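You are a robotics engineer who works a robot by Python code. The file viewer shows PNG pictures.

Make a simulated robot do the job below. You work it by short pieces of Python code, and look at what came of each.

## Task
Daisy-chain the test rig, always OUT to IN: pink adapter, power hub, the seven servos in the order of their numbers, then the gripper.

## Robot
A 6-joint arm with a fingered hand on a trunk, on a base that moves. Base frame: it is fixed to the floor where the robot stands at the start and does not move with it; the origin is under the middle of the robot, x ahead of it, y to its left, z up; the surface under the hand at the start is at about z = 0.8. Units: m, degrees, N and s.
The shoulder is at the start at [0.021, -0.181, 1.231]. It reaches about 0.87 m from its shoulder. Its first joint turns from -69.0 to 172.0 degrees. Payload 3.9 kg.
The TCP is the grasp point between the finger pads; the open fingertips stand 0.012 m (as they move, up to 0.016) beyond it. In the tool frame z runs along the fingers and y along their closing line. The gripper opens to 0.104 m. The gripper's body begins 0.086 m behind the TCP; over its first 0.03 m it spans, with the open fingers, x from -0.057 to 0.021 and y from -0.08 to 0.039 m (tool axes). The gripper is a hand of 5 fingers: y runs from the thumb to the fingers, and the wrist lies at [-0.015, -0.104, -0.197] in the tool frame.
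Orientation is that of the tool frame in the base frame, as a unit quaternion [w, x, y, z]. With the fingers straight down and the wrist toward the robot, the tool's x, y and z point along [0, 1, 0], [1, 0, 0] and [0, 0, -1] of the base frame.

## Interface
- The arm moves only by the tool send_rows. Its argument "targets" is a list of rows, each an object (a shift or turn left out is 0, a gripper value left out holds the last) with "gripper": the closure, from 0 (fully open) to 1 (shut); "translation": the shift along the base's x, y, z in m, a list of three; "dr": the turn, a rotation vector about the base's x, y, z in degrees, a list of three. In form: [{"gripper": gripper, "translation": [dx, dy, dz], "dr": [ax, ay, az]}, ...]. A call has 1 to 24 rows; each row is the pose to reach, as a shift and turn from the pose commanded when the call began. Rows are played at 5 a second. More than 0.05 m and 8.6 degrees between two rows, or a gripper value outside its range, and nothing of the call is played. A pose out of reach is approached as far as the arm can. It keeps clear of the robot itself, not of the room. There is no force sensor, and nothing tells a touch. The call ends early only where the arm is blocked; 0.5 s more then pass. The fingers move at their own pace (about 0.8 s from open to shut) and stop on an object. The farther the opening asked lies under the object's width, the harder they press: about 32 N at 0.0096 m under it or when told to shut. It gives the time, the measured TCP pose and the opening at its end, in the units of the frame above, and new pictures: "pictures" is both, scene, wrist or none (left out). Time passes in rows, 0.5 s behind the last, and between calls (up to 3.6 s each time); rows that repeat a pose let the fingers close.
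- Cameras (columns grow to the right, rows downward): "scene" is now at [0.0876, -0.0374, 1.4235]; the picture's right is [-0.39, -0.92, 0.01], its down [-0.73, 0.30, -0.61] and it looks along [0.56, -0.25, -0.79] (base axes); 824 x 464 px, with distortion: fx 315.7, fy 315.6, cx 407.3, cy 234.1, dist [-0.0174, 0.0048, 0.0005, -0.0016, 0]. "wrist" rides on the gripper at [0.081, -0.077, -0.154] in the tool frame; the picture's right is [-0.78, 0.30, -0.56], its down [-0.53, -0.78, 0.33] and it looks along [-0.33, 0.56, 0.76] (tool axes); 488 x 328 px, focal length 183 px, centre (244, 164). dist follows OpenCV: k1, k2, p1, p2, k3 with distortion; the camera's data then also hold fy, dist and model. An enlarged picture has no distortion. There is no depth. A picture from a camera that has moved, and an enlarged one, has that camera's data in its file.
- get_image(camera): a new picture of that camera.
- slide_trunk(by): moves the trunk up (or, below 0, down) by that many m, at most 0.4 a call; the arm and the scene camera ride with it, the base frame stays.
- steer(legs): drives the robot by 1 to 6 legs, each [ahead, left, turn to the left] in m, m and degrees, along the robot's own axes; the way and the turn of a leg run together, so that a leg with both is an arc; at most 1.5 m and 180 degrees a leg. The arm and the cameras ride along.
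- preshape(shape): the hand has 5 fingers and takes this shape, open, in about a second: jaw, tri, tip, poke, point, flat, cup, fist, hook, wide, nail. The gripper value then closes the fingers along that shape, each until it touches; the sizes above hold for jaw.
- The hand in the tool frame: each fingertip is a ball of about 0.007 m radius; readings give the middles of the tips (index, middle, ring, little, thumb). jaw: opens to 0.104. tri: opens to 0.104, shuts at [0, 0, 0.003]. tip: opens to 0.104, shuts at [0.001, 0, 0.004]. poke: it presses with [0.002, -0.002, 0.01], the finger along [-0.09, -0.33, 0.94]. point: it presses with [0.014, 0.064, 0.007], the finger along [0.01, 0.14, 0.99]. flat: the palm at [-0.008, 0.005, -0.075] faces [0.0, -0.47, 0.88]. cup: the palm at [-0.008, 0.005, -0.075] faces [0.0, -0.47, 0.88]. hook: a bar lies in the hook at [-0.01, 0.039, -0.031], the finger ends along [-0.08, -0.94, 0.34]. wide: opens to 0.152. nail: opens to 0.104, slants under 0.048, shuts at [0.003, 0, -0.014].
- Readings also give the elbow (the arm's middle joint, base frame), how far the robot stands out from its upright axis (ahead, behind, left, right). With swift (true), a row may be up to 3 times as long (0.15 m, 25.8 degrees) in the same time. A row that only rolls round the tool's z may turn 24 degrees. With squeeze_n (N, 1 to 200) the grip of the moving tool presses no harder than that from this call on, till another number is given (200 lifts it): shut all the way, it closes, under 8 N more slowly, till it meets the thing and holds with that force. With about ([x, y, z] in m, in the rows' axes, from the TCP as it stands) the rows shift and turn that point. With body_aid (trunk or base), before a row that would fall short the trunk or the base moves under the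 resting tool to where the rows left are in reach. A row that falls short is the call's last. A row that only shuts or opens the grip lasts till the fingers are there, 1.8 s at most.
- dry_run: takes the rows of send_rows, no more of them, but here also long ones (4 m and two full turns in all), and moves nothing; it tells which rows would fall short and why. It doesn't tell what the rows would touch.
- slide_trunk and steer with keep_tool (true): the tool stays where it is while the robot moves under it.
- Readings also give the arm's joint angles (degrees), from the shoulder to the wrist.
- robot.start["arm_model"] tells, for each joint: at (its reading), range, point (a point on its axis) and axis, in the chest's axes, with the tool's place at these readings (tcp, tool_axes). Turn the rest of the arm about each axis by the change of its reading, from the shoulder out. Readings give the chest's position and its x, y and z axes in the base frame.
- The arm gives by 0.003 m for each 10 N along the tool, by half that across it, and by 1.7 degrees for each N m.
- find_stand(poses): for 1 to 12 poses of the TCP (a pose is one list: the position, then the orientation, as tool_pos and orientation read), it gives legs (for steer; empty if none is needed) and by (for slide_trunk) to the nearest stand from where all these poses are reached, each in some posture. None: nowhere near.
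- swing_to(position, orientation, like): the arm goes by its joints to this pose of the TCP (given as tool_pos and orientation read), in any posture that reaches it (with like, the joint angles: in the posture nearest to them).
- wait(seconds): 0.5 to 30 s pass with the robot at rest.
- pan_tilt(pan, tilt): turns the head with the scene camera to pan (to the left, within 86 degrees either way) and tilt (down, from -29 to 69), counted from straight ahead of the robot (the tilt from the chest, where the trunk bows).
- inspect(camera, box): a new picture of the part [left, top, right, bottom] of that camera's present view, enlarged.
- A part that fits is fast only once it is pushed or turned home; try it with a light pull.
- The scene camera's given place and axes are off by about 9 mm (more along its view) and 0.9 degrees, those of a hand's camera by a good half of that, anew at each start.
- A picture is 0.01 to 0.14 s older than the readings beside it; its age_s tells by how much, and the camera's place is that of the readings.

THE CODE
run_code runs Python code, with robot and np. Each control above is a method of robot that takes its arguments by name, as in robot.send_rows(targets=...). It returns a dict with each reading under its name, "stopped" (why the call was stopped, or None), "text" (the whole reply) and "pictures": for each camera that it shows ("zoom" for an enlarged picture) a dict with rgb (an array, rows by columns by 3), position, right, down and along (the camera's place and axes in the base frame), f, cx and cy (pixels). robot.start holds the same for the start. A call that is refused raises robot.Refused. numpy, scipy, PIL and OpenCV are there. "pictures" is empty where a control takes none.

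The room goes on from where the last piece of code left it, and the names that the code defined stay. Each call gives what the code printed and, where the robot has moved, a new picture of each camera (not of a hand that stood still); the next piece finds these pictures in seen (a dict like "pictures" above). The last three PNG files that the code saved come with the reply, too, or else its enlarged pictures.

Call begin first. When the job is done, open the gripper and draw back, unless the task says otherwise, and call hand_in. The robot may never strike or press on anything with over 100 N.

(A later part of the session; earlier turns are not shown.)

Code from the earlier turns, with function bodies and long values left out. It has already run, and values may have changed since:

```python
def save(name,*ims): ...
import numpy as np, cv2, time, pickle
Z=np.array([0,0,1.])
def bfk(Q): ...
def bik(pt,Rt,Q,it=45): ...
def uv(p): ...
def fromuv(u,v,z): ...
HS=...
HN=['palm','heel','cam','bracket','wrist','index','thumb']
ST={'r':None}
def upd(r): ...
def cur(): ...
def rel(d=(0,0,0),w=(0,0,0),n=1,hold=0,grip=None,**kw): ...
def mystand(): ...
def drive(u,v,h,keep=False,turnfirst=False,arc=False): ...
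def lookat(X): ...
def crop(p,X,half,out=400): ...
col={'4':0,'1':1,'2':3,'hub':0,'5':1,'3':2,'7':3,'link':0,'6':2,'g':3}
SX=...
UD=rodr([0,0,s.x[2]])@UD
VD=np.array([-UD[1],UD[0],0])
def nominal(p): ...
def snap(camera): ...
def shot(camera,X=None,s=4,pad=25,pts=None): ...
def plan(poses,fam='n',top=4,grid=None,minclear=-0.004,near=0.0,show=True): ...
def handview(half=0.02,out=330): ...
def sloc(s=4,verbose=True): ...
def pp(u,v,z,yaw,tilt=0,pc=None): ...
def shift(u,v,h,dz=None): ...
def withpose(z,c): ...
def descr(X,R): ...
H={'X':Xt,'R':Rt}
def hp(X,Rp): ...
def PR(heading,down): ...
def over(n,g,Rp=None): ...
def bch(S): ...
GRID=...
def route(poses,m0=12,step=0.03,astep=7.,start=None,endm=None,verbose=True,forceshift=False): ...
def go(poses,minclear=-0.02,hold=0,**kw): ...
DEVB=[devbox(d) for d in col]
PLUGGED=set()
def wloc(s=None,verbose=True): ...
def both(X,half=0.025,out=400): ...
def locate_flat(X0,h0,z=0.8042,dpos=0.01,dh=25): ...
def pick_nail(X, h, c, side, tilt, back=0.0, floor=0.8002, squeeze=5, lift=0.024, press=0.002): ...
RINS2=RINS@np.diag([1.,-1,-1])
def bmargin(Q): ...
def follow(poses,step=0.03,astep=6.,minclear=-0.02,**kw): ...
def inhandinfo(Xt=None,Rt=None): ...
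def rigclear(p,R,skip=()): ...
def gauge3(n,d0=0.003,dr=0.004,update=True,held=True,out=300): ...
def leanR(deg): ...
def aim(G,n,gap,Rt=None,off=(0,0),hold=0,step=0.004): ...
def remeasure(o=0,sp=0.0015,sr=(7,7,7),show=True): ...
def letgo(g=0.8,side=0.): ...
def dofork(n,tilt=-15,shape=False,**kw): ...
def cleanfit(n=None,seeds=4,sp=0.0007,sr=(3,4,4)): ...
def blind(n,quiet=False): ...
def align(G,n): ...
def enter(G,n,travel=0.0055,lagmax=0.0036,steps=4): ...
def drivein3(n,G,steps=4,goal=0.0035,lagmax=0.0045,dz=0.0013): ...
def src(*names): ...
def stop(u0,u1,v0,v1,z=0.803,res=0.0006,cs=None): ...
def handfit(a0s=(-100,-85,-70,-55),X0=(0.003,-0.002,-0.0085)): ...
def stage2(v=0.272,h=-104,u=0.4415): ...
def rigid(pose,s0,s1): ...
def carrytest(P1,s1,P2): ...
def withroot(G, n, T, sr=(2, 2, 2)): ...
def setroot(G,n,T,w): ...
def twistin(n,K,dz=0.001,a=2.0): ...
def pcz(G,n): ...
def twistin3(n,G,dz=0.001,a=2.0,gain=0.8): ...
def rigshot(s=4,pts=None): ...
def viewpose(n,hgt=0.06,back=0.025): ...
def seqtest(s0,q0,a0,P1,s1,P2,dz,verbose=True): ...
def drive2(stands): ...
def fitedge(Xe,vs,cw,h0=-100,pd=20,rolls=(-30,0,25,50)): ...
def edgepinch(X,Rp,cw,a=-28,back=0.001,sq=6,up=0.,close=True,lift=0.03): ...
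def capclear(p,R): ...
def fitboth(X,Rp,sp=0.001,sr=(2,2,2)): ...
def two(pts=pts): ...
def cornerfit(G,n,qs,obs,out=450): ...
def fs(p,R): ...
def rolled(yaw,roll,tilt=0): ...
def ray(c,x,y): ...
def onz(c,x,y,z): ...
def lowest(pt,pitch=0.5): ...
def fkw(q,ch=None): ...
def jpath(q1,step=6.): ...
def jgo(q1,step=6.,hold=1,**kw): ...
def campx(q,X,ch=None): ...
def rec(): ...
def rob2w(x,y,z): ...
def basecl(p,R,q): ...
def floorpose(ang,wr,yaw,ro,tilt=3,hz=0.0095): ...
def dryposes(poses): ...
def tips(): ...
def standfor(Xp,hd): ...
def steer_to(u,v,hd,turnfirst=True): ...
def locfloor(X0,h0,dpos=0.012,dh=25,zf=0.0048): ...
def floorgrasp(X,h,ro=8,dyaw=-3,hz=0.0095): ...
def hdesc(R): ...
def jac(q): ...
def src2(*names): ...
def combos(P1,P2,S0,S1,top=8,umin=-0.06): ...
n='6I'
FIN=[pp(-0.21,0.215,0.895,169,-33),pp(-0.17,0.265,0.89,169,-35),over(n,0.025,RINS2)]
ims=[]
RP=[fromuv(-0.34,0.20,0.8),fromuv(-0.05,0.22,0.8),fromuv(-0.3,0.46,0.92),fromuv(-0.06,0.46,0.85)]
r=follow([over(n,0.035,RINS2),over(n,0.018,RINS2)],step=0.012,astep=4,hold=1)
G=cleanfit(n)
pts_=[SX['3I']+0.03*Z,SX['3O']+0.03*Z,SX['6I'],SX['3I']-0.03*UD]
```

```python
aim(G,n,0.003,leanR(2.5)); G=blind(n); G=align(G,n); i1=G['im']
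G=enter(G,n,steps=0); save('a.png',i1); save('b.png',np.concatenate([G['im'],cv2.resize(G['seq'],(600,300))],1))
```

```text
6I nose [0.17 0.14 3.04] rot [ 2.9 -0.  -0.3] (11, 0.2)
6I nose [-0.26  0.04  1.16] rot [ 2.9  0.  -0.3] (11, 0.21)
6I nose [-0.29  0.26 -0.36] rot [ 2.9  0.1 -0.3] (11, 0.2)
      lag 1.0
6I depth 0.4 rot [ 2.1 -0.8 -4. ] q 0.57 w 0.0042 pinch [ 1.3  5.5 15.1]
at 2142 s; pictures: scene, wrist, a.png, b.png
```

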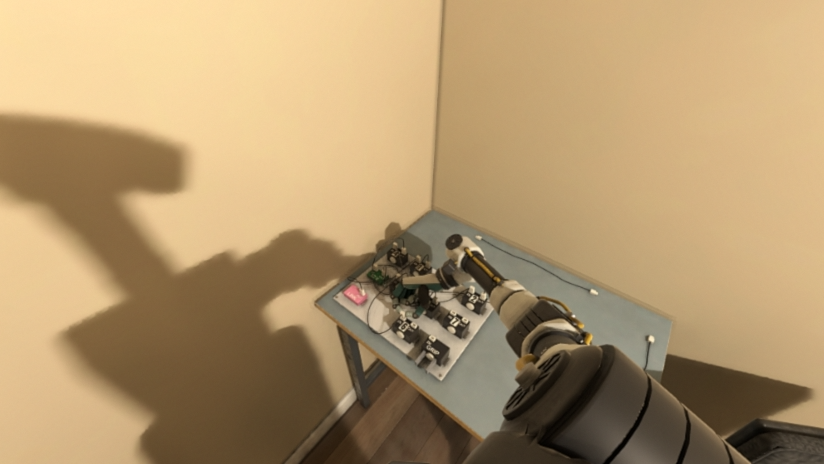

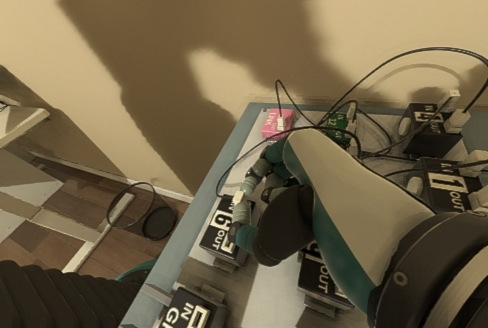

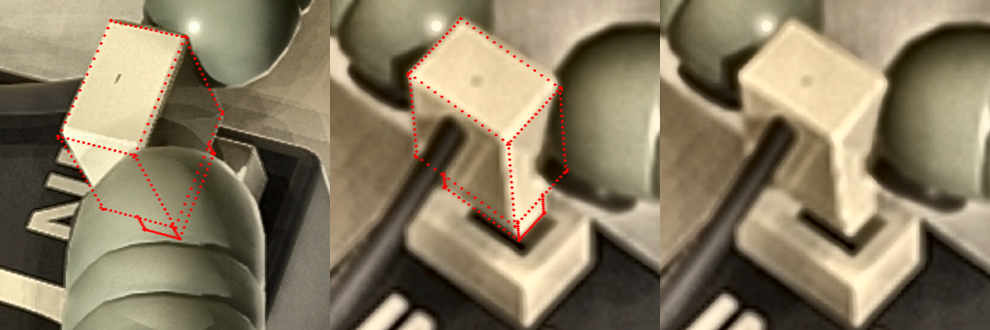

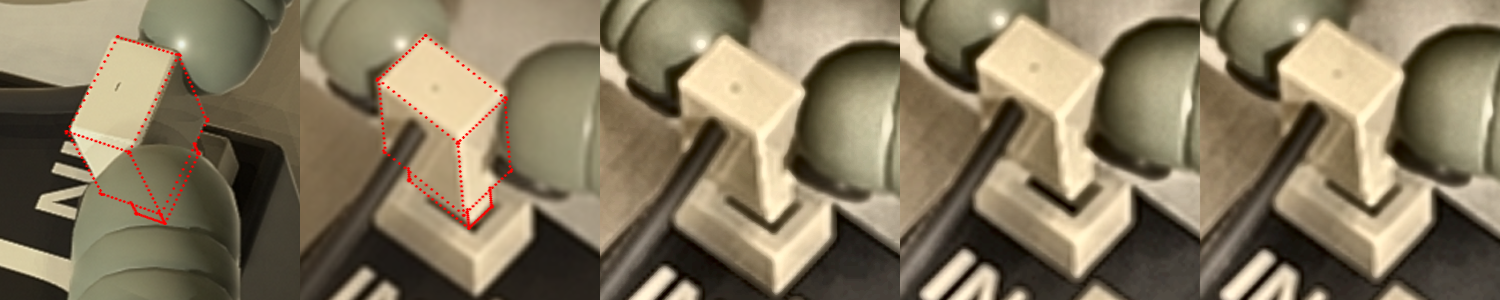

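```python
ims=[]
for k in range(2):
    G=twistin3(n,G,0.0009,2,gain=0.4); ims.append(G['im'])
    if H['lag']>0.003: break
save('a.png',np.concatenate(ims,0)); print(rigclear(G['p'],G['R']))
save('b.png',shot('scene',pts=pts_,s=6,pad=15)['rgb'])
```

```text
6I depth 1.5 rot [-1.1 -1.5 -3.8] q 0.51 w 0.0032 pinch [ 1.6  6.2 14.1]
     lag 0.9
6I depth 1.8 rot [1.  1.5 1.9] q 0.58 w 0.0027 pinch [ 1.4  6.8 14.1]
     lag 1.9
(-0.0019, 'palm-3I')
at 2144 s; pictures: scene, wrist, a.png, b.png
```

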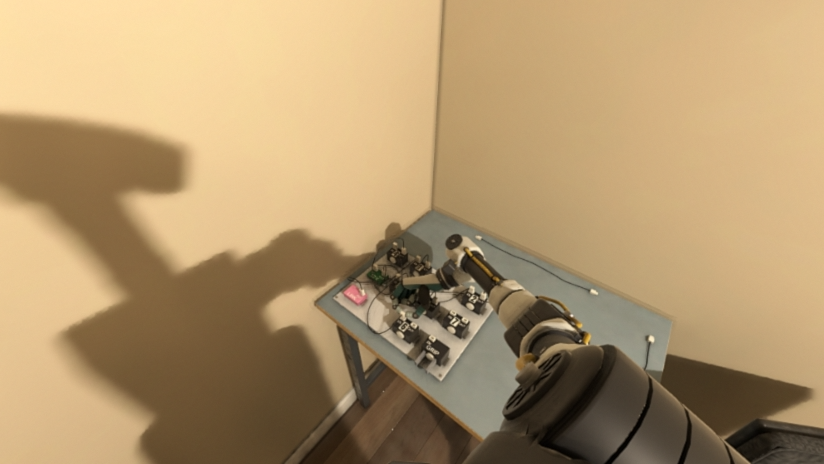

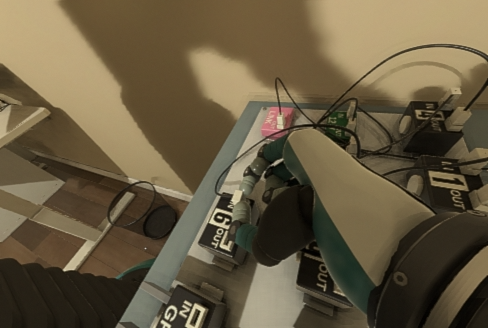

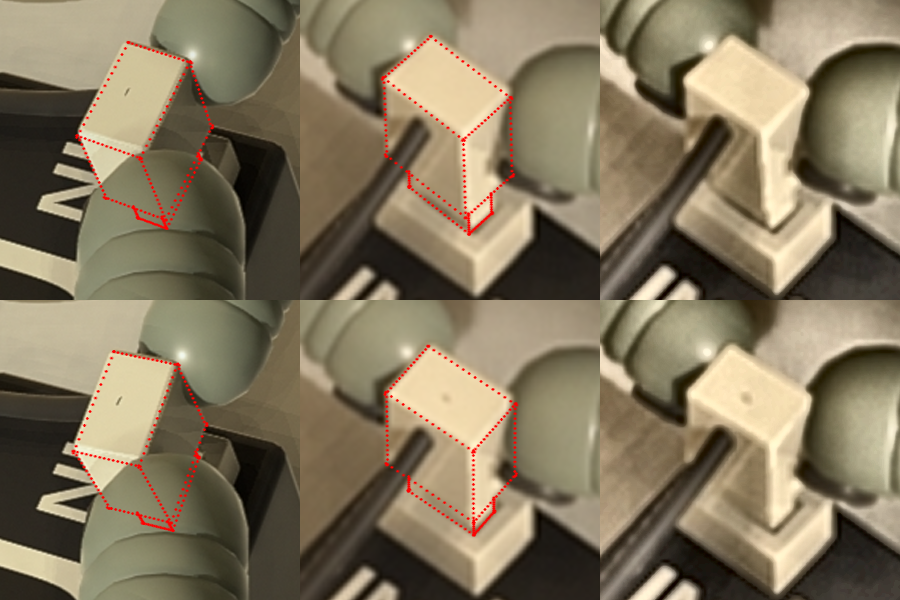

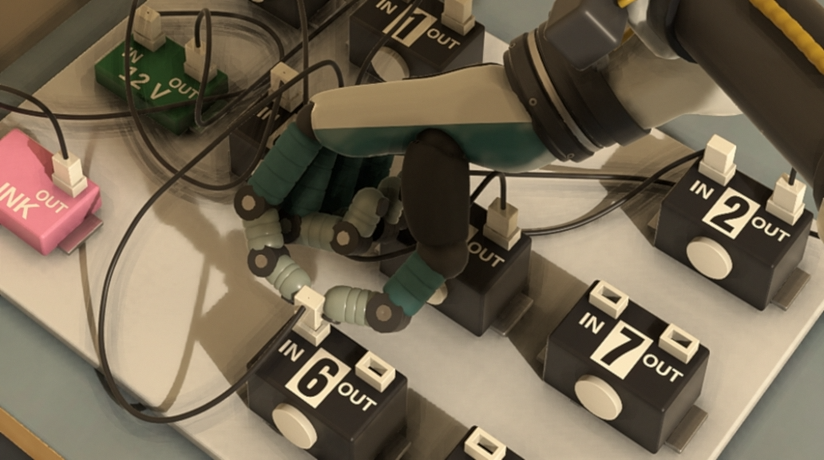

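```python
ims=[]
z0=pcz(G,n); ax=SX[n]+0.011*Z+0.002*VD-G['p']
upd(robot.send_rows(targets=[{'translation':(-0.0008*k*VD-0.0004*k*Z).tolist(),'dr':(2.0*k*UD+w*Z).tolist()} for k,w in ((0.4,1.5),(0.8,-1.5),(1,0),(1,0))],about=ax.tolist()))
G=gauge3(n,d0=0.002,dr=0.002,update=False); H['lag']+=0.0004-(z0-pcz(G,n)); print('lag',H['lag']); ims.append(G['im'])
save('a.png',np.concatenate(ims,0)); print(rigclear(G['p'],G['R']),ST['r']['fingertips'])
```

```text
6I depth 1.4 rot [3.5 2.2 0.3] q 0.54 w 0.0027 pinch [ 1.6  6.1 14.3]
lag 0.002408524240291984
(0.0012, 'palm-3I') [[0.005, 0.0073, -0.0123], [-0.0092, -0.0026, -0.0561], [-0.0249, -0.0048, -0.0639], [-0.0374, -0.0062, -0.0692], [0.0027, -0.0144, -0.0145]]
at 2145 s; pictures: scene, wrist, a.png
```

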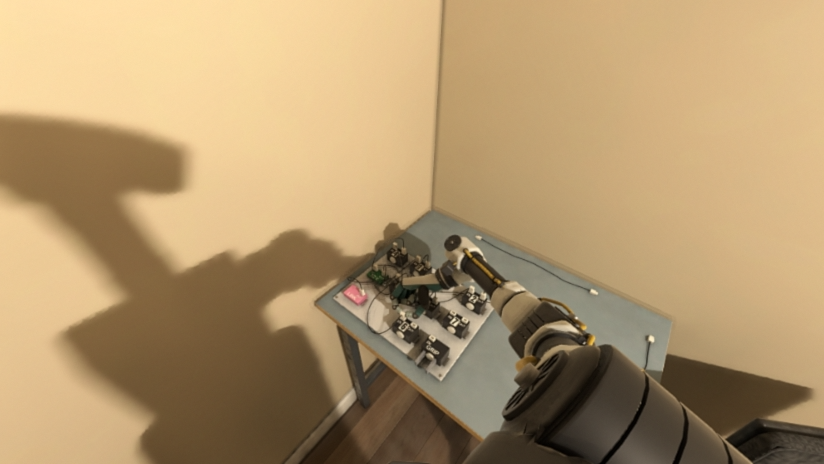

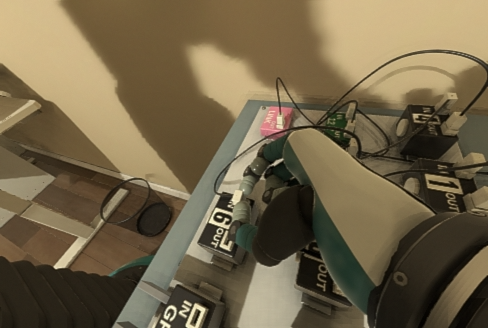

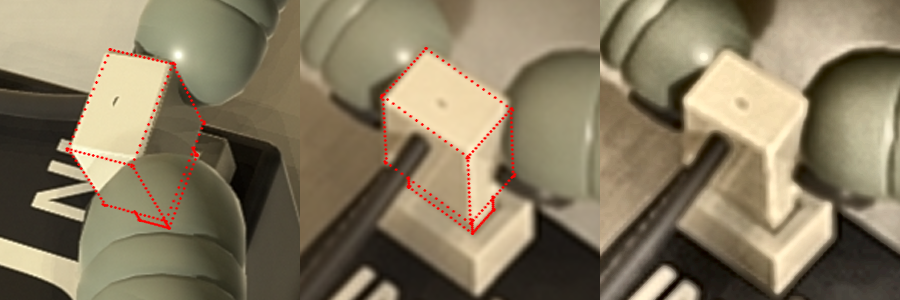

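```python
ims=[]
r=rel(grip=1.0,hold=0,squeeze_n=7); print(r['grip_width'])
for k in range(2):
    G=twistin3(n,G,0.0009,2,gain=0.5); ims.append(G['im'])
    if H['lag']>0.004 or ST['r']['grip_width']<0.0012: break
save('a.png',np.concatenate(ims,0)); print(rigclear(G['p'],G['R']),ST['r']['fingertips'])
```

```text
0.0024
6I depth 2.2 rot [ 3.4 -2.  -5.5] q 0.55 w 0.0024 pinch [ 1.   5.7 13.8]
     lag 3.6
6I depth 2.9 rot [ 2.3 -2.6 -1.7] q 0.65 w 0.0024 pinch [ 0.8  5.8 13.2]
     lag 3.9
(0.0001, 'palm-3I') [[0.0033, 0.0077, -0.0119], [-0.0078, -0.0026, -0.0592], [-0.025, -0.0037, -0.0644], [-0.037, -0.0061, -0.0702], [0.0047, -0.0144, -0.0143]]
at 2148 s; pictures: scene, wrist, a.png
```

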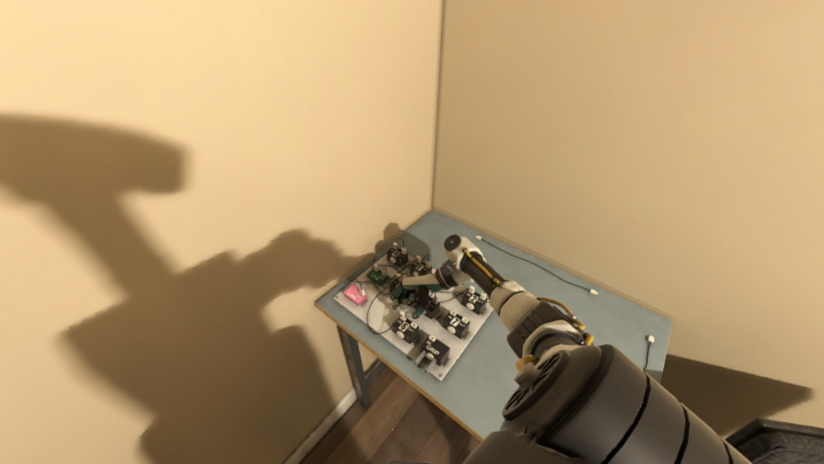

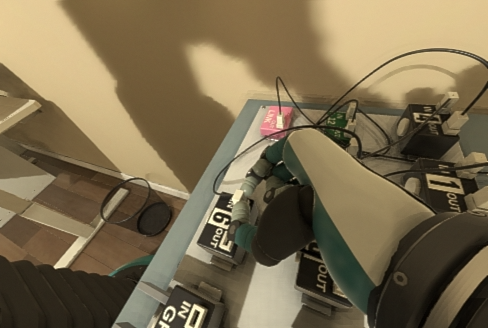

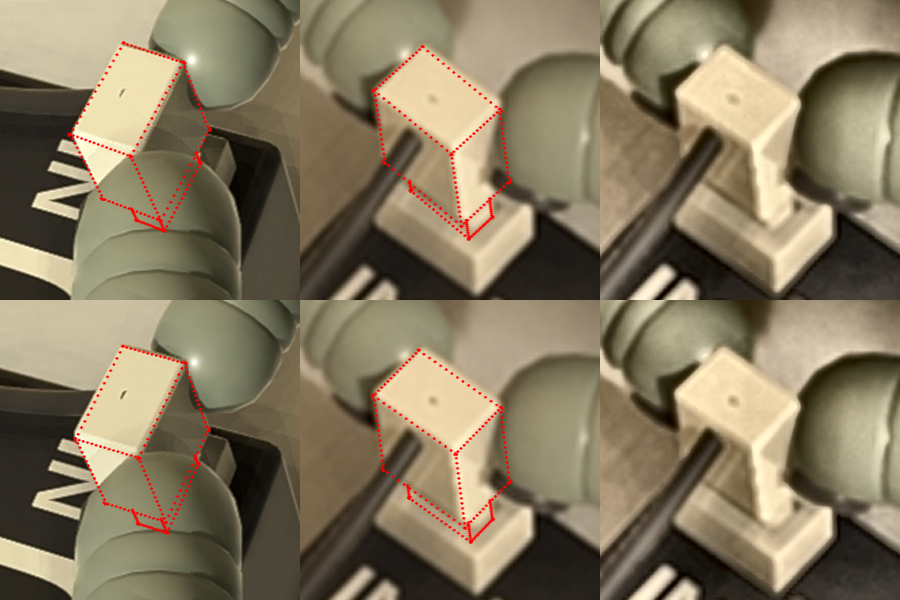

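```python
ims=[]
for k in range(2):
    G=twistin3(n,G,0.0008,2,gain=0.45); ims.append(G['im'])
    if G['d']>0.0035 or H['lag']>0.0048 or ST['r']['grip_width']<0.0012: break
save('a.png',np.concatenate(ims,0)); print(rigclear(G['p'],G['R']),ST['r']['fingertips'])
```

```text
6I depth 3.1 rot [ 1.3 -1.8 -1.8] q 0.60 w 0.0025 pinch [ 1.   6.  12.8]
     lag 4.3
6I depth 3.5 rot [ 1.3 -2.1 -2.5] q 0.61 w 0.0025 pinch [ 1.1  6.3 12.3]
     lag 4.6
(-0.0011, 'palm-3I') [[0.0033, 0.0077, -0.0119], [-0.0078, -0.0026, -0.0592], [-0.025, -0.0037, -0.0644], [-0.037, -0.0061, -0.0702], [0.0047, -0.0144, -0.0143]]
at 2150 s; pictures: scene, wrist, a.png
```

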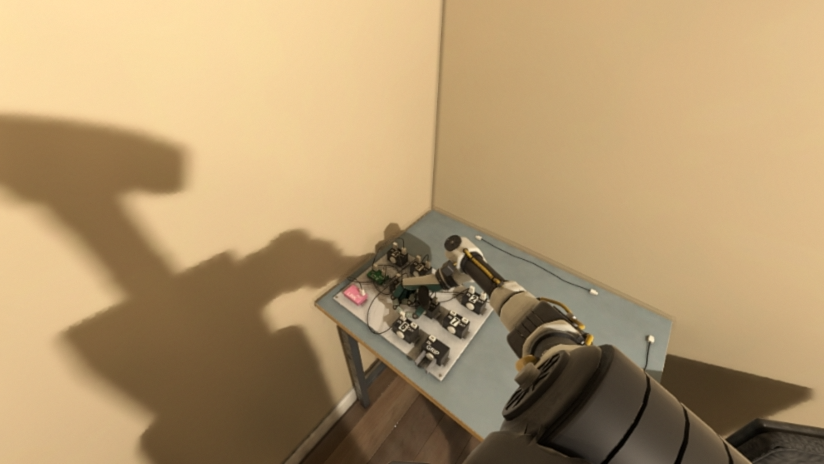

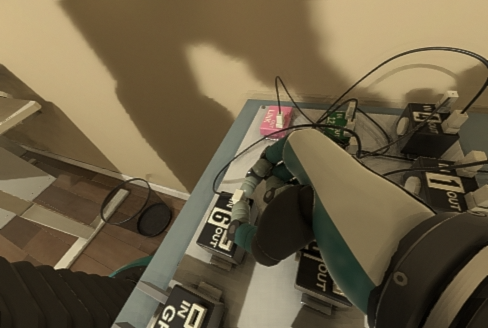

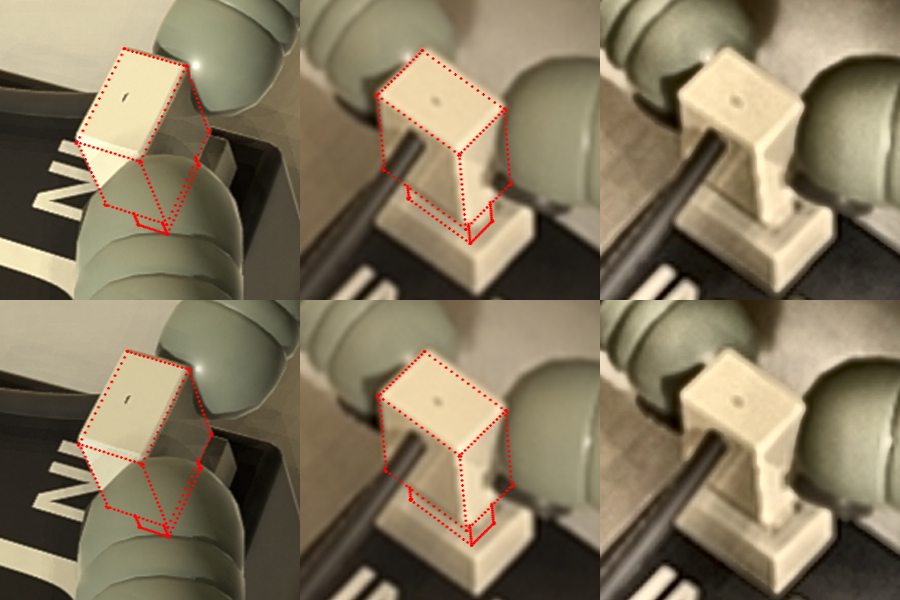

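```python
H['lag']-=0.0008; letgo(0.8)
G=gauge3(n,d0=0.0035,dr=0.002,held=False,out=330); save('a.png',G['im'])
if G['d']>0.0022:
    im=dofork(n,start=0.0185); save('b.png',im)
```

```text
6I depth 2.8 rot [ 1.3 -3.7 -3.5] q 0.62 w 0.0210 pinch [-1.1 21.4 43.3]
route [('move', 0, 6, 43)] end q [-6, 41, 0, 95, 60, -52, -7] (0.027, 'thumb-6O')
fork [-0.2  0.7 19.4] 0.003
    [-0.1  0.3 18.7] lag 1.3 0.0031
    [-0.5  0.6 17.4] lag 2.0 0.0041
    [-0.5  0.8 17.3] lag 3.9 0.0041
    [ 0.8  0.4 14.4] lag 3.0 0.0037
    [ 1.2 -0.6 14.5] lag 5.1 0.004
    [ 0.3  0.3 14.5] lag 7.1 0.0035
    [ 0.3  0.  14.1] lag 8.6 0.0042
6I depth 6.1 rot [ 0.9 -1.7 -2.7] q 0.68 w 0.0227 pinch [-0.5 22.  50.8]
at 2170 s; pictures: scene, wrist, a.png, b.png
```

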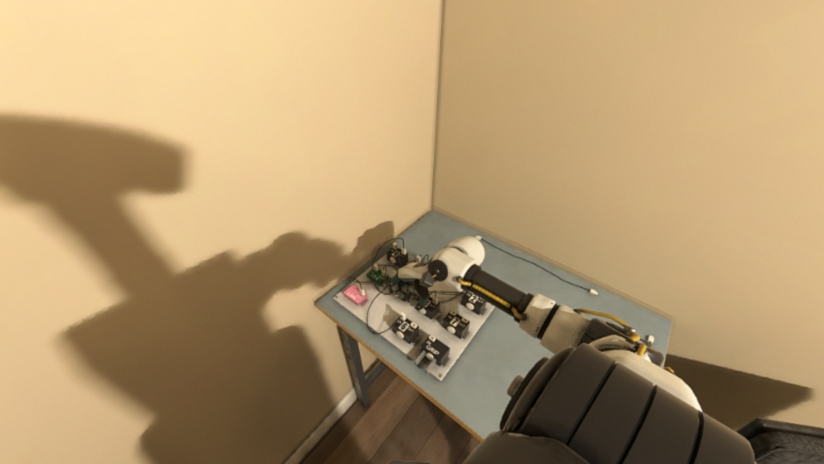

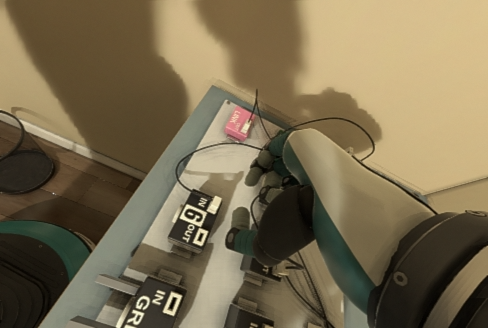

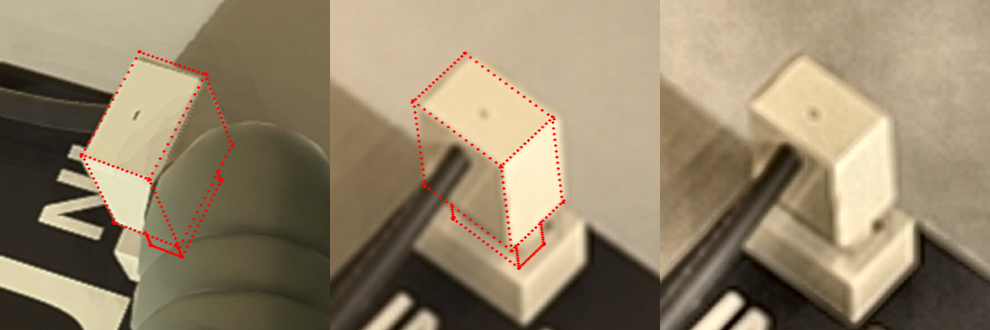

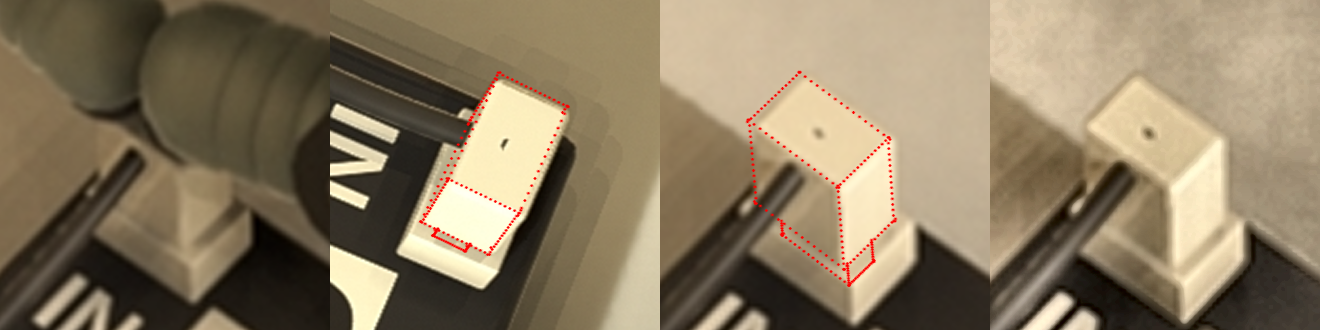

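```python
r=rel(0.06*Z,n=3)
go([pp(-0.05,0.40,1.02,160,0)],m0=12)
r=drive(0.2,-0.14,25,arc=True); lookat(fromuv(0.25,0.6,0.8))
print(mystand(),uv(cur()[0]))
cs=sloc(); 
im=stop(-0.25,0.55,0.25,0.84,z=0.804,res=0.0008,cs=cs); save('a.png',im)
```

```text
route [('shift', (0.28, -0.16, 60.0, 0.1)), ('move', 0, 5, 38)] end q [14, 44, 0, 101, 48, -75, -2] (0.133, 'thumb-3O')
stand (0.28, -0.16, 59.6) 0.109 tool moved mm [ 0.2  0.1 -0.3] J [35.8, 24.9, 0.0, 67.4, 49.4, -77.7, -23.3]
(0.197, -0.142, 25.0) [0.2477 0.5098 1.0034]
loc scene {'n': 24, 'ne': 0, 'med': 0.07, 'd': array([-2. , -2.4, -2.2]), 'rot': 0.25}
at 2179 s; pictures: scene, wrist, a.png
```

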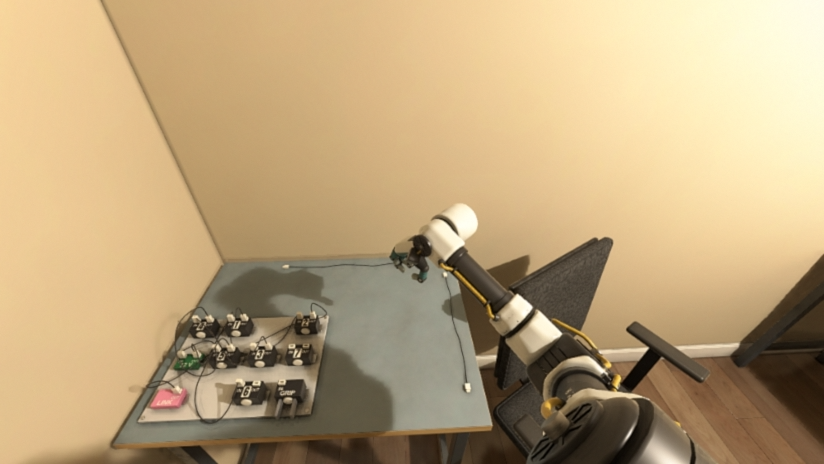

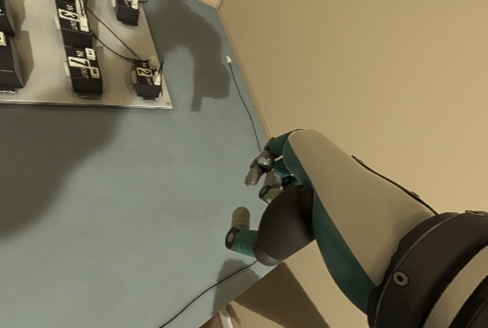

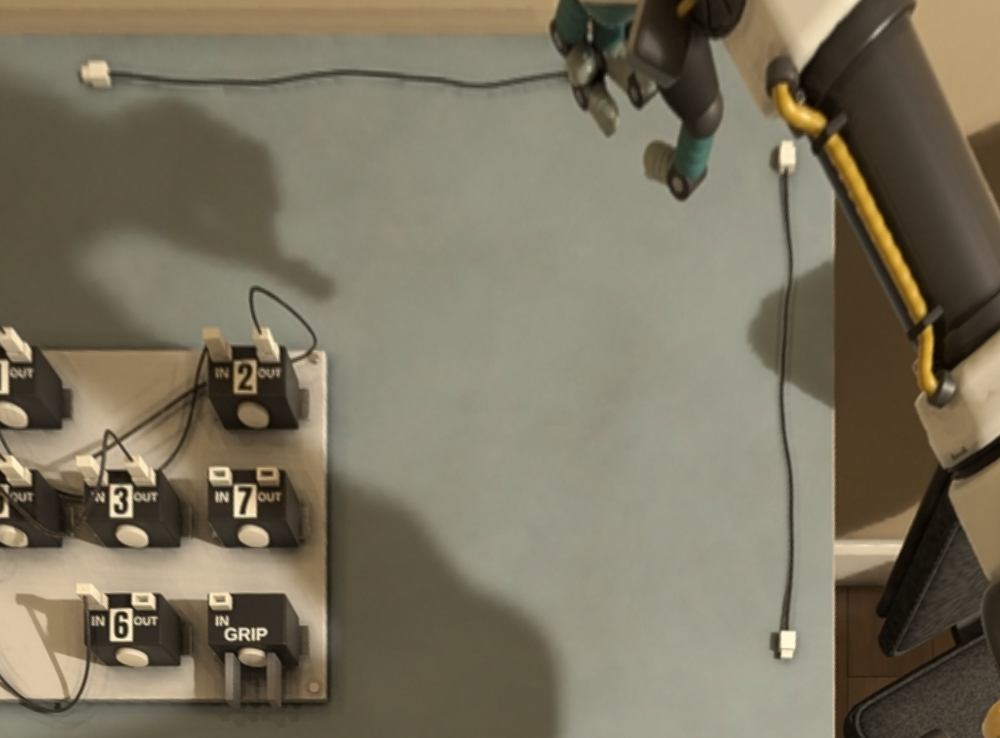

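```python
code='''
def chairdist(a):
    a=np.atleast_2d(a); A=np.array([0.50,0.475]); B=np.array([0.87,0.66]); t=np.clip(((a[:,:2]-A)@(B-A))/((B-A)@(B-A)),0,1)
    dh=np.maximum(np.linalg.norm(a[:,:2]-(A+t[:,None]*(B-A)),axis=1)-0.035,0); return np.hypot(dh,np.maximum(a[:,2]-1.0,0))
def clearance(p,R,P):
    C=np.array([p+R@h[:3] for h in HS]+[P[4]]+[P[2]+(P[4]-P[2])*t for t in (0,.125,.25,.375,.5,.625,.75,.875)]+[(P[1]+P[2])/2]); rr=np.r_[HS[:,3],[0.06]*10]; N=HN+['j6']+['fore']*8+['upper']; C=uv(C)
    B=[(d,b[0],b[1]) for d,b in zip(col,DEVB)]+[(n,uv(S)-[0.0072,0.005,0.007],uv(S)+[0.0072,0.005,0.014 if n in PLUGGED else 0]) for n,S in SX.items()]
    B+=[('board',[-0.371,0.28,0.7],[0.011,0.557,0.808]),('jaws',[-0.07,0.255,0.7],[-0.01,0.31,0.84]),('table',[-0.41,0.238,0.7],[0.42,0.82,0.8]),('seat',[0.49,0.05,0],[1.1,0.7,0.71]),('lwall',[-1,-1,0],[-0.412,1,3]),('bwall',[-1,0.825,0],[2,2,3])]
    lo=np.array([b[1] for b in B]); hi=np.array([b[2] for b in B])
    D=np.linalg.norm(np.maximum(np.maximum(lo[None]-C[:,None],C[:,None]-hi[None]),0),axis=2); D=np.c_[D,chairdist(C)]-rr[:,None]; i,j=np.unravel_index(D.argmin(),D.shape)
    return (round(float(D[i,j]),3),N[i]+'-'+([b[0] for b in B]+['chair'])[j])
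def bstep(pose,S,Q,it=7):
    cp,cR=bch(S); Q2,e,P=bik(np.einsum('nji,nj->ni',cR,pose[0]-cp),cR.transpose(0,2,1)@pose[1],Q,it)
    pp_,RR,P,A=bfk(Q2); J=np.concatenate([np.cross(A,pp_[:,None]-P),0.3*A],2); sv=np.linalg.svd(J,compute_uv=False)[:,-1]
    m=np.minimum(bmargin(Q2),sv*700); Pw=cp[:,None]+np.einsum('nij,nkj->nki',cR,P)
    for t in (0,0.25,0.5,0.75,1):
        a=uv(Pw[:,2]*(1-t)+Pw[:,4]*t); over_=(a[:,1]>0.17)&(a[:,0]<0.48); rig=(a[:,0]<0.06)&(a[:,1]>0.23)&(a[:,1]<0.6)
        cl=np.minimum(np.minimum(a[:,0]+0.41,0.822-a[:,1]),np.where(over_,a[:,2]-np.where(rig,0.87,0.81),1))-0.06
        cl=np.minimum(cl,chairdist(a)-0.08)
        m=np.minimum(m,cl*1000+3)
    m[(e>1.5e-3)|(np.abs(Q2-Q).max(1)>30)]=-1
    return Q2,m
'''
open('lib45.py','w').write(code); exec(code,globals())
print(HN,HS)
o=plan([pp(0.38,0.716,0.87,169,5),pp(0.38,0.716,0.808,169,5)],top=8)
o=plan([pp(0.38,0.716,0.87,-11,5),pp(0.38,0.716,0.808,-11,5)],top=3)
```

```text
['palm', 'heel', 'cam', 'bracket', 'wrist', 'index', 'thumb'] [[-0.017  0.    -0.095  0.042]
 [-0.015 -0.045 -0.125  0.045]
 [ 0.085 -0.083 -0.163  0.033]
 [ 0.04  -0.075 -0.16   0.02 ]
 [-0.015 -0.104 -0.197  0.065]
 [ 0.     0.03  -0.05   0.015]
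 [ 0.    -0.035 -0.05   0.02 ]]
feasible 3
feasible 13
at 2179 s; pictures: none, as the robot has not moved
```

```python
for t in (5,15,25):
    print('tilt',t); o=plan([pp(0.38,0.716,0.87,169,t),pp(0.38,0.716,0.808,169,t)],top=4,minclear=-0.1)
print(len(GRID),GRID.min(0),GRID.max(0))
```

```text
tilt 5
feasible 3
   (31, (0.24, -0.04, 40.0, -0.08), [[20, 76, 0, 55, 106, -79, -77], [26, 68, 0, 47, 97, -79, -84]], (-0.031, 'fore-chair'))
   (19, (0.2, -0.04, 40.0, -0.08), [[22, 77, 0, 47, 106, -83, -84], [33, 68, 0, 35, 93, -84, -92]], (-0.011, 'fore-chair'))
   (17, (0.24, -0.04, 30.0, -0.08), [[53, 54, 0, 47, 71, -94, -79], [56, 49, 0, 33, 66, -88, -90]], (-0.025, 'fore-chair'))
tilt 15
feasible 10
   (35, (0.24, -0.04, 30.0, -0.08), [[34, 61, 0, 66, 84, -79, -75], [33, 56, 0, 59, 82, -76, -82]], (-0.06, 'fore-chair'))
   (35, (0.2, -0.04, 30.0, -0.08), [[33, 65, 0, 61, 89, -79, -80], [33, 59, 0, 53, 85, -77, -87]], (-0.056, 'fore-chair'))
   (32, (0.28, -0.08, 40.0, -0.08), [[29, 69, 0, 56, 92, -74, -78], [33, 63, 0, 47, 87, -72, -86]], (-0.047, 'fore-chair'))
   (29, (0.16, -0.04, 30.0, -0.08), [[34, 67, 0, 54, 91, -82, -87], [37, 61, 0, 44, 86, -80, -95]], (-0.035, 'fore-chair'))
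tilt 25
feasible 37
   (55, (0.24, -0.04, 30.0, -0.08), [[17, 70, 0, 78, 94, -60, -75], [18, 63, 0, 72, 89, -59, -81]], (-0.06, 'fore-chair'))
   (52, (0.2, -0.04, 30.0, -0.08), [[12, 76, 0, 73, 104, -57, -82], [15, 67, 0, 68, 97, -58, -87]], (-0.056, 'fore-chair'))
   (47, (0.28, -0.08, 40.0, -0.08), [[0, 84, 0, 69, 116, -47, -82], [10, 71, 0, 63, 102, -51, -85]], (-0.046, 'fore-chair'))
   (46, (0.16, -0.04, 30.0, -0.08), [[8, 80, 0, 67, 113, -58, -90], [15, 69, 0, 61, 104, -60, -95]], (-0.05, 'fore-chair'))
Traceback (most recent call last):
  File "code485", line 3, in <module>
    print(len(GRID),GRID.min(0),GRID.max(0))
                    ^^^^^^^^
AttributeError: 'list' object has no attribute 'min'
at 2179 s; pictures: none, as the robot has not moved
```

```python
DR=[pp(0.38,0.326,0.808,167,5),pp(0.38,0.326,0.825,167,5),pp(0.25,0.31,0.825,140,5),pp(0.06,0.325,0.825,120,5),pp(0.06,0.325,0.808,120,5)]
o=plan(DR,top=5)
rt=route([pp(0.3,0.38,0.95,150,5),pp(0.38,0.326,0.865,167,5)],tail=DR[:3],m0=12,endm=20)
print(rigclear(*DR[-1]))
```

```text
feasible 24
   (34, (0.24, -0.28, 40.0, 0.1), [[-20, 62, 0, 72, 111, -44, -83], [-24, 66, 0, 75, 115, -41, -82], [-17, 45, 0, 94, 44, -39, -9], [15, 12, 0, 75, 2, -54, 8], [15, 12, 0, 71, 2, -50, 8]], (0.024, 'thumb-table'))
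   (30, (0.28, -0.28, 40.0, 0.1), [[-16, 58, 0, 76, 99, -44, -74], [-19, 62, 0, 79, 102, -42, -72], [-10, 38, 0, 93, 39, -45, -10], [20, 8, 0, 67, -2, -52, 9], [21, 8, 0, 63, -3, -48, 9]], (0.024, 'thumb-table'))
   (27, (0.32, -0.28, 40.0, 0.1), [[-11, 53, 0, 78, 89, -47, -66], [-14, 56, 0, 82, 90, -45, -64], [-3, 31, 0, 91, 34, -50, -12], [26, 5, 0, 59, -7, -49, 10], [27, 5, 0, 54, -7, -45, 11]], (0.024, 'thumb-table'))
   (26, (0.32, -0.28, 50.0, 0.1), [[-35, 68, 0, 79, 123, -27, -79], [-40, 74, 0, 81, 133, -24, -83], [-21, 46, 0, 95, 34, -36, 9], [16, 15, 0, 70, -1, -53, 19], [17, 15, 0, 66, -2, -49, 19]], (0.024, 'thumb-table'))
   (25, (0.24, -0.24, 40.0, 0.1), [[-33, 67, 0, 82, 118, -32, -82], [-38, 73, 0, 85, 126, -29, -84], [-24, 44, 0, 102, 37, -38, -1], [9, 9, 0, 83, -2, -56, 10], [9, 9, 0, 79, -3, -53, 11]], (0.024, 'thumb-table'))
route [('shift', (0.2, -0.2, 20.0, 0.1)), ('move', 0, 11, 40)] end q [-5, 22, 0, 100, 36, -60, -31] (0.024, 'thumb-table')
(0.0234, 'thumb-table')
at 2179 s; pictures: none, as the robot has not moved
```

```python
r=drive(0.24,-0.28,38,arc=True); print(mystand(),uv(cur()[0]))
go([pp(0.3,0.34,0.93,150,5),pp(0.38,0.326,0.862,167,5)],tail=DR[:1],m0=12,endm=20,hold=1)
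lookat(fromuv(0.2,0.4,0.8))
X,h,im,c=locate_flat(fromuv(0.38,0.326,0.8042),167); print(c['loc'] and c['loc']['n']); save('a.png',im)
```

```text
(0.24, -0.279, 38.1) [0.1436 0.3688 1.0039]
route [('shift', (0.24, -0.28, 30.0, 0.1)), ('move', 0, 11, 40)] end q [2, 48, 0, 68, 85, -60, -79] (0.024, 'thumb-table')
stand (0.245, -0.276, 29.9) 0.108 tool moved mm [0.7 0.2 0.1] J [27.5, 25.2, 0.0, 91.7, 36.1, -83.2, -15.4]
plug [379.7 326.5 804.2] heading 166.9 {'n': 98, 'vis': 105, 'inl': 72, 'med': 0.35}
15
at 2187 s; pictures: scene, wrist, a.png
```

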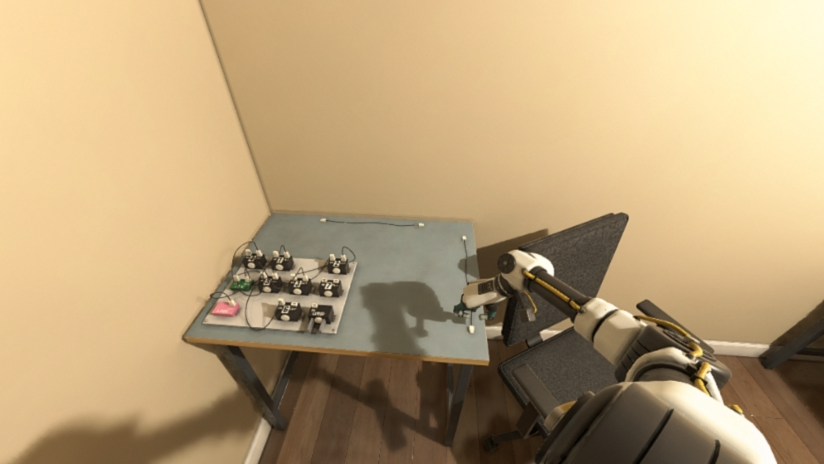

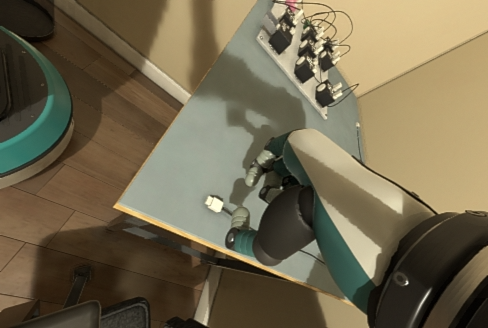

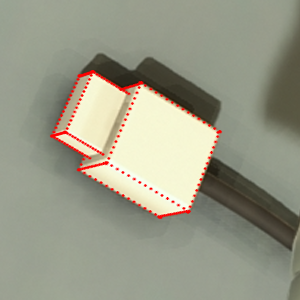

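```python
im=pick_nail(X,h,c,1,5,lift=0.024); 
r=follow([pp(0.35,0.326,0.85,160,5)],step=0.012,hold=1); print(r['grip_width'])
vs,cr,cw=both(fromuv(0.355,0.35,0.835),0.06,400)
save('a.png',im); save('b.png',np.concatenate([x['rgb'] for x in cr],1))
```

```text
down: read-target [1.4 0.9 0.2]
width [0.0089] 0.0073 [0.0036, 0.0102, -0.0142] [0.0038, -0.0134, -0.0149]
0.0073
loc [(13, 0.08), (26, 0.05)]
at 2192 s; pictures: scene, wrist, a.png, b.png
```

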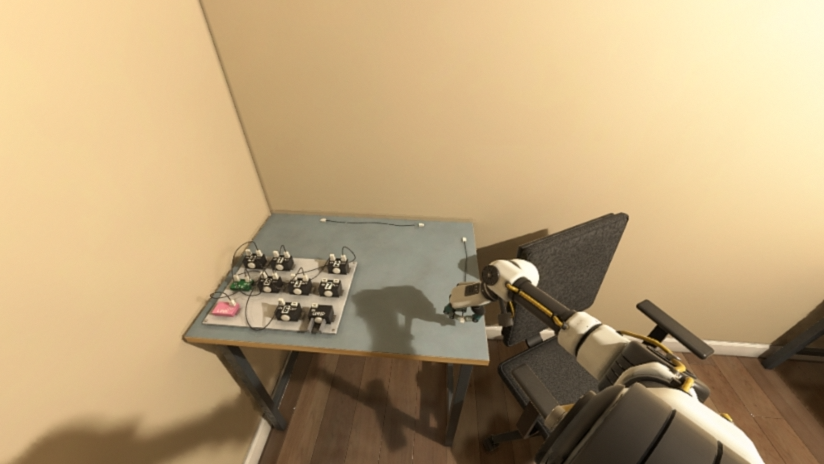

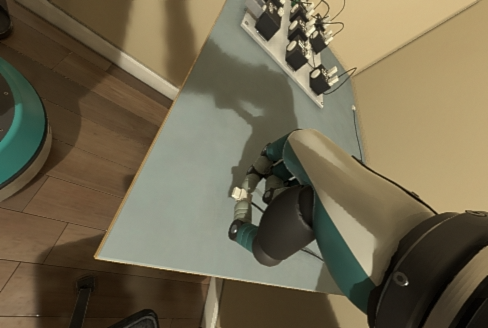

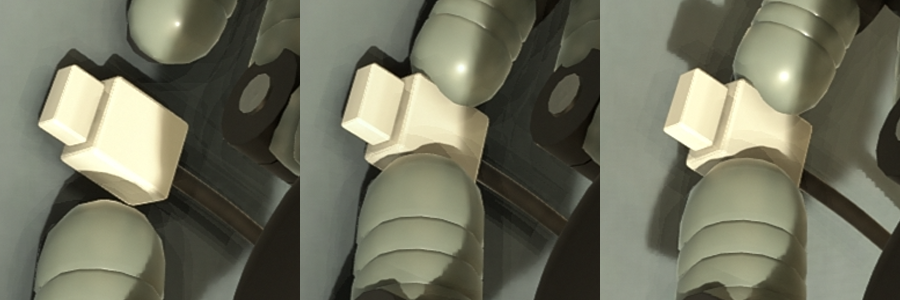

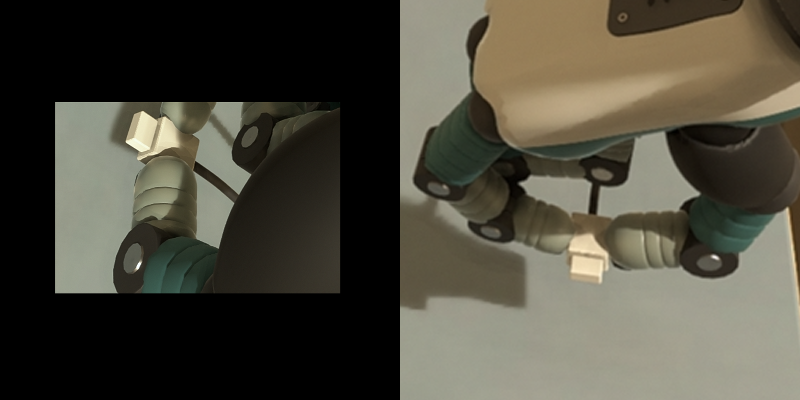

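```python
r=follow([pp(0.34,0.335,0.85,195,5)],step=0.012,hold=1); print(r['grip_width'],r['joint angles'])
vs,cr,cw=both(fromuv(0.34,0.34,0.84),0.04,400)
save('b.png',np.concatenate([x['rgb'] for x in cr],1))
```

```text
0.0073 [19.8, 42.2, 0.0, 58.2, 76.8, -85.6, -100.2]
Traceback (most recent call last):
  File "code489", line 2, in <module>
    vs,cr,cw=both(fromuv(0.34,0.34,0.84),0.04,400)
             ~~~~^^^^^^^^^^^^^^^^^^^^^^^^^^^^^^^^^
  File "code62", line 4, in both
    cw=wloc(verbose=False); cs=sloc(verbose=False); print('loc',[c['loc'] and (c['loc']['n'],c['loc']['med']) for c in (cw,cs)])
TypeError: ufunc 'invert' not supported for the input types, and the inputs could not be safely coerced to any supported types according to the casting rule ''safe''
at 2195 s; pictures: scene, wrist, 9121_zoom.png, 9122_zoom.png
```

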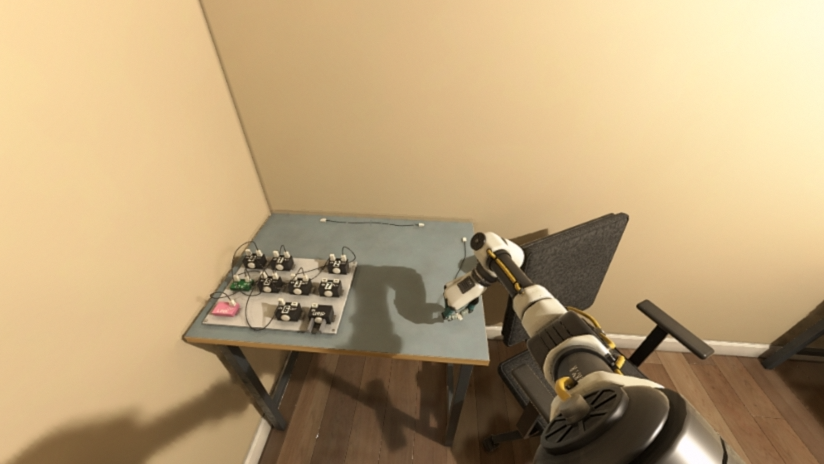

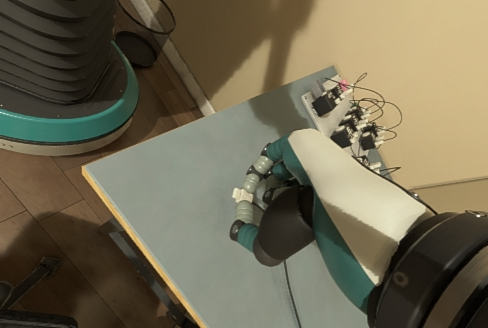

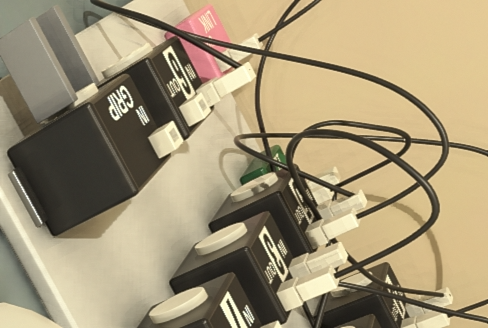

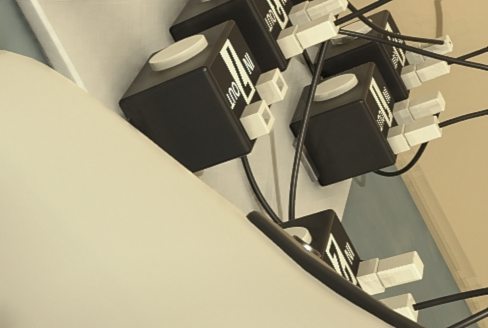

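```python
_wloc=wloc
def wloc(s=None,verbose=True):
    try: return _wloc(s,verbose)
    except (TypeError,IndexError,ValueError) as e:
        p=nominal(snap('wrist')); p['loc']=None; return p
Xp=cur()[0]+0.01*Z
a_=handview(half=0.035,out=400); b_=crop(withpose(shot('scene',Xp,s=6,pad=5),sloc(verbose=False)),Xp+0.02*VD,0.05,400)['rgb']
save('b.png',np.concatenate([a_,b_],1))
```

```text
at 2195 s; pictures: b.png
```

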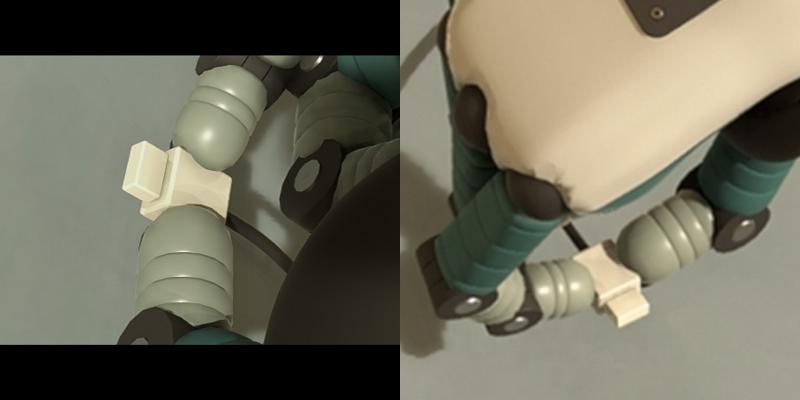

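```python
im=handfit(a0s=(85,95,105),X0=(0.003,-0.0015,-0.010)); save('a.png',im)
H['R']=H['R']@np.diag([1,-1,-1.]); inhandinfo()
UP=[pp(0.28,0.36,0.95,180,-5),pp(0.2,0.38,1.08,170,-10),pp(0.12,0.38,1.215,170,-12)]
DOWN=[pp(0.09,0.345,1.205,190,-12),pp(0.13,0.34,1.15,205,-12),pp(0.24,0.32,1.06,222,-10),pp(0.35,0.30,0.94,242,0),pp(0.42,0.285,0.85,252,8)]
END=hp(fromuv(0.4415,0.275,0.80),PR(-106,10)); print(hdesc(END[1]))
rt=route(UP+DOWN+[END],m0=12,endm=15)
o=plan([END],top=4,minclear=-0.05)
```

```text
{'n': 68, 'vis': 79, 'inl': 51, 'med': 0.18} [0.59, 0.58, 0.57]
in tool [  4.1  -1.  -12.2] a 97.7 yaw -4.8 roll -6.7 | tips in plug frame [-1.1 10.8 -3.3] [ -0.7 -12.7  -1.6] w 0.0073
in tool [  4.1  -1.  -12.2] a 97.7 yaw -4.8 roll 6.7 | tips in plug frame [ -1.1 -10.8   3.3] [-0.7 12.7  1.6] w 0.0073
yaw -42 zdir [-0.31  0.09 -0.95] ydir z 0.13 xdir z -0.29
NO ROUTE beyond 36 of 39 uv [0.3984 0.2894 0.8584] [('move', 0, np.int64(9), 13), ('shift', (0.28, -0.28, 50.0, 0.1)), ('move', np.int64(9), np.int64(15), 16), ('shift', (0.32, -0.16, 50.0, 0.1)), ('move', np.int64(15), np.int64(18), 99), ('shift', (0.32, -0.12, 50.0, 0.1)), ('move', np.int64(18), np.int64(25), 14), ('shift', (0.28, -0.12, 40.0, 0.1)), ('move', np.int64(25), np.int64(30), 16), ('shift', (0.32, -0.12, 40.0, 0.1))]
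feasible 164
   (33, (0.28, -0.12, 30.0, 0.01), [[-32, 78, 0, 106, 119, -73, -139]], (-0.019, 'wrist-chair'))
   (32, (0.32, -0.12, 40.0, 0.1), [[-30, 57, 0, 94, 104, -77, -139]], (-0.019, 'wrist-chair'))
   (32, (0.32, -0.12, 30.0, 0.01), [[-22, 66, 0, 108, 108, -82, -128]], (-0.019, 'wrist-chair'))
   (30, (0.32, -0.2, 30.0, -0.08), [[-13, 84, 0, 102, 127, -85, -132]], (-0.019, 'wrist-chair'))
at 2195 s; pictures: a.png
```

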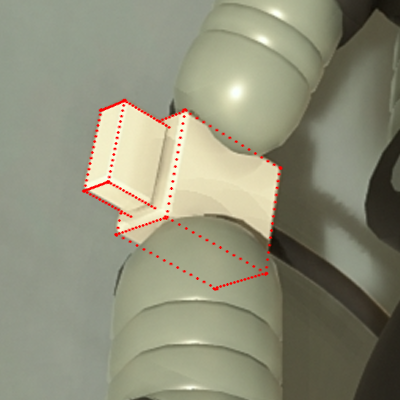

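```python
for (u,v,y) in [(0.35,0.33,-10),(0.35,0.33,0),(0.35,0.33,10),(0.35,0.38,0),(0.35,0.38,20),(0.30,0.36,0)]:
    print(u,v,y); o=plan([pp(u,v,0.86,y,5),pp(u,v,0.808,y,5)],top=2)
```

```text
0.35 0.33 -10
feasible 52
   (14, (0.24, -0.24, 10.0, 0.1), [[35, -3, 0, 47, -35, -100, 110], [39, -3, 0, 30, -34, -90, 117]], (0.024, 'thumb-table'))
   (14, (0.2, -0.24, 10.0, 0.1), [[32, 1, 0, 52, -33, -101, 106], [35, 1, 0, 37, -32, -91, 113]], (0.024, 'thumb-table'))
0.35 0.33 0
feasible 90
   (18, (0.2, -0.24, 10.0, 0.1), [[28, 1, 0, 58, -35, -97, 97], [30, 0, 0, 45, -35, -88, 103]], (0.024, 'thumb-table'))
   (17, (0.24, -0.24, 10.0, 0.1), [[31, -3, 0, 53, -38, -97, 100], [33, -3, 0, 40, -37, -88, 107]], (0.024, 'thumb-table'))
0.35 0.33 10
feasible 133
   (21, (0.0, -0.04, 0.0, 0.1), [[-12, 16, 0, 106, -21, -93, 81], [-12, 14, 0, 96, -24, -84, 84]], (0.024, 'thumb-table'))
   (20, (0.2, -0.24, 10.0, 0.1), [[25, 1, 0, 64, -36, -92, 88], [26, 0, 0, 52, -37, -84, 94]], (0.024, 'thumb-table'))
0.35 0.38 0
feasible 144
   (24, (0.24, -0.28, 60.0, 0.1), [[-33, 67, 0, 84, 53, -88, 147], [-18, 52, 0, 70, 36, -90, 137]], (0.024, 'thumb-table'))
   (19, (0.24, -0.2, 10.0, 0.1), [[33, -3, 0, 50, -37, -95, 101], [36, -3, 0, 35, -37, -86, 108]], (0.024, 'thumb-table'))
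0.35 0.38 20
feasible 245
   (28, (0.28, -0.28, 60.0, 0.1), [[-33, 64, 0, 90, 39, -86, 136], [-20, 49, 0, 77, 24, -86, 125]], (0.024, 'thumb-table'))
   (28, (0.0, -0.04, 0.0, 0.1), [[-6, 17, 0, 100, -19, -86, 71], [-6, 15, 0, 90, -22, -77, 74]], (0.024, 'thumb-table'))
0.3 0.36 0
feasible 85
   (17, (0.0, -0.04, 30.0, 0.1), [[-49, 55, 0, 121, 22, -97, 149], [-38, 37, 0, 109, 8, -96, 134]], (0.024, 'thumb-table'))
   (16, (0.24, -0.24, 20.0, 0.1), [[34, 3, 0, 49, -31, -99, 106], [37, 2, 0, 33, -31, -88, 113]], (0.024, 'thumb-table'))
at 2195 s; pictures: none, as the robot has not moved
```

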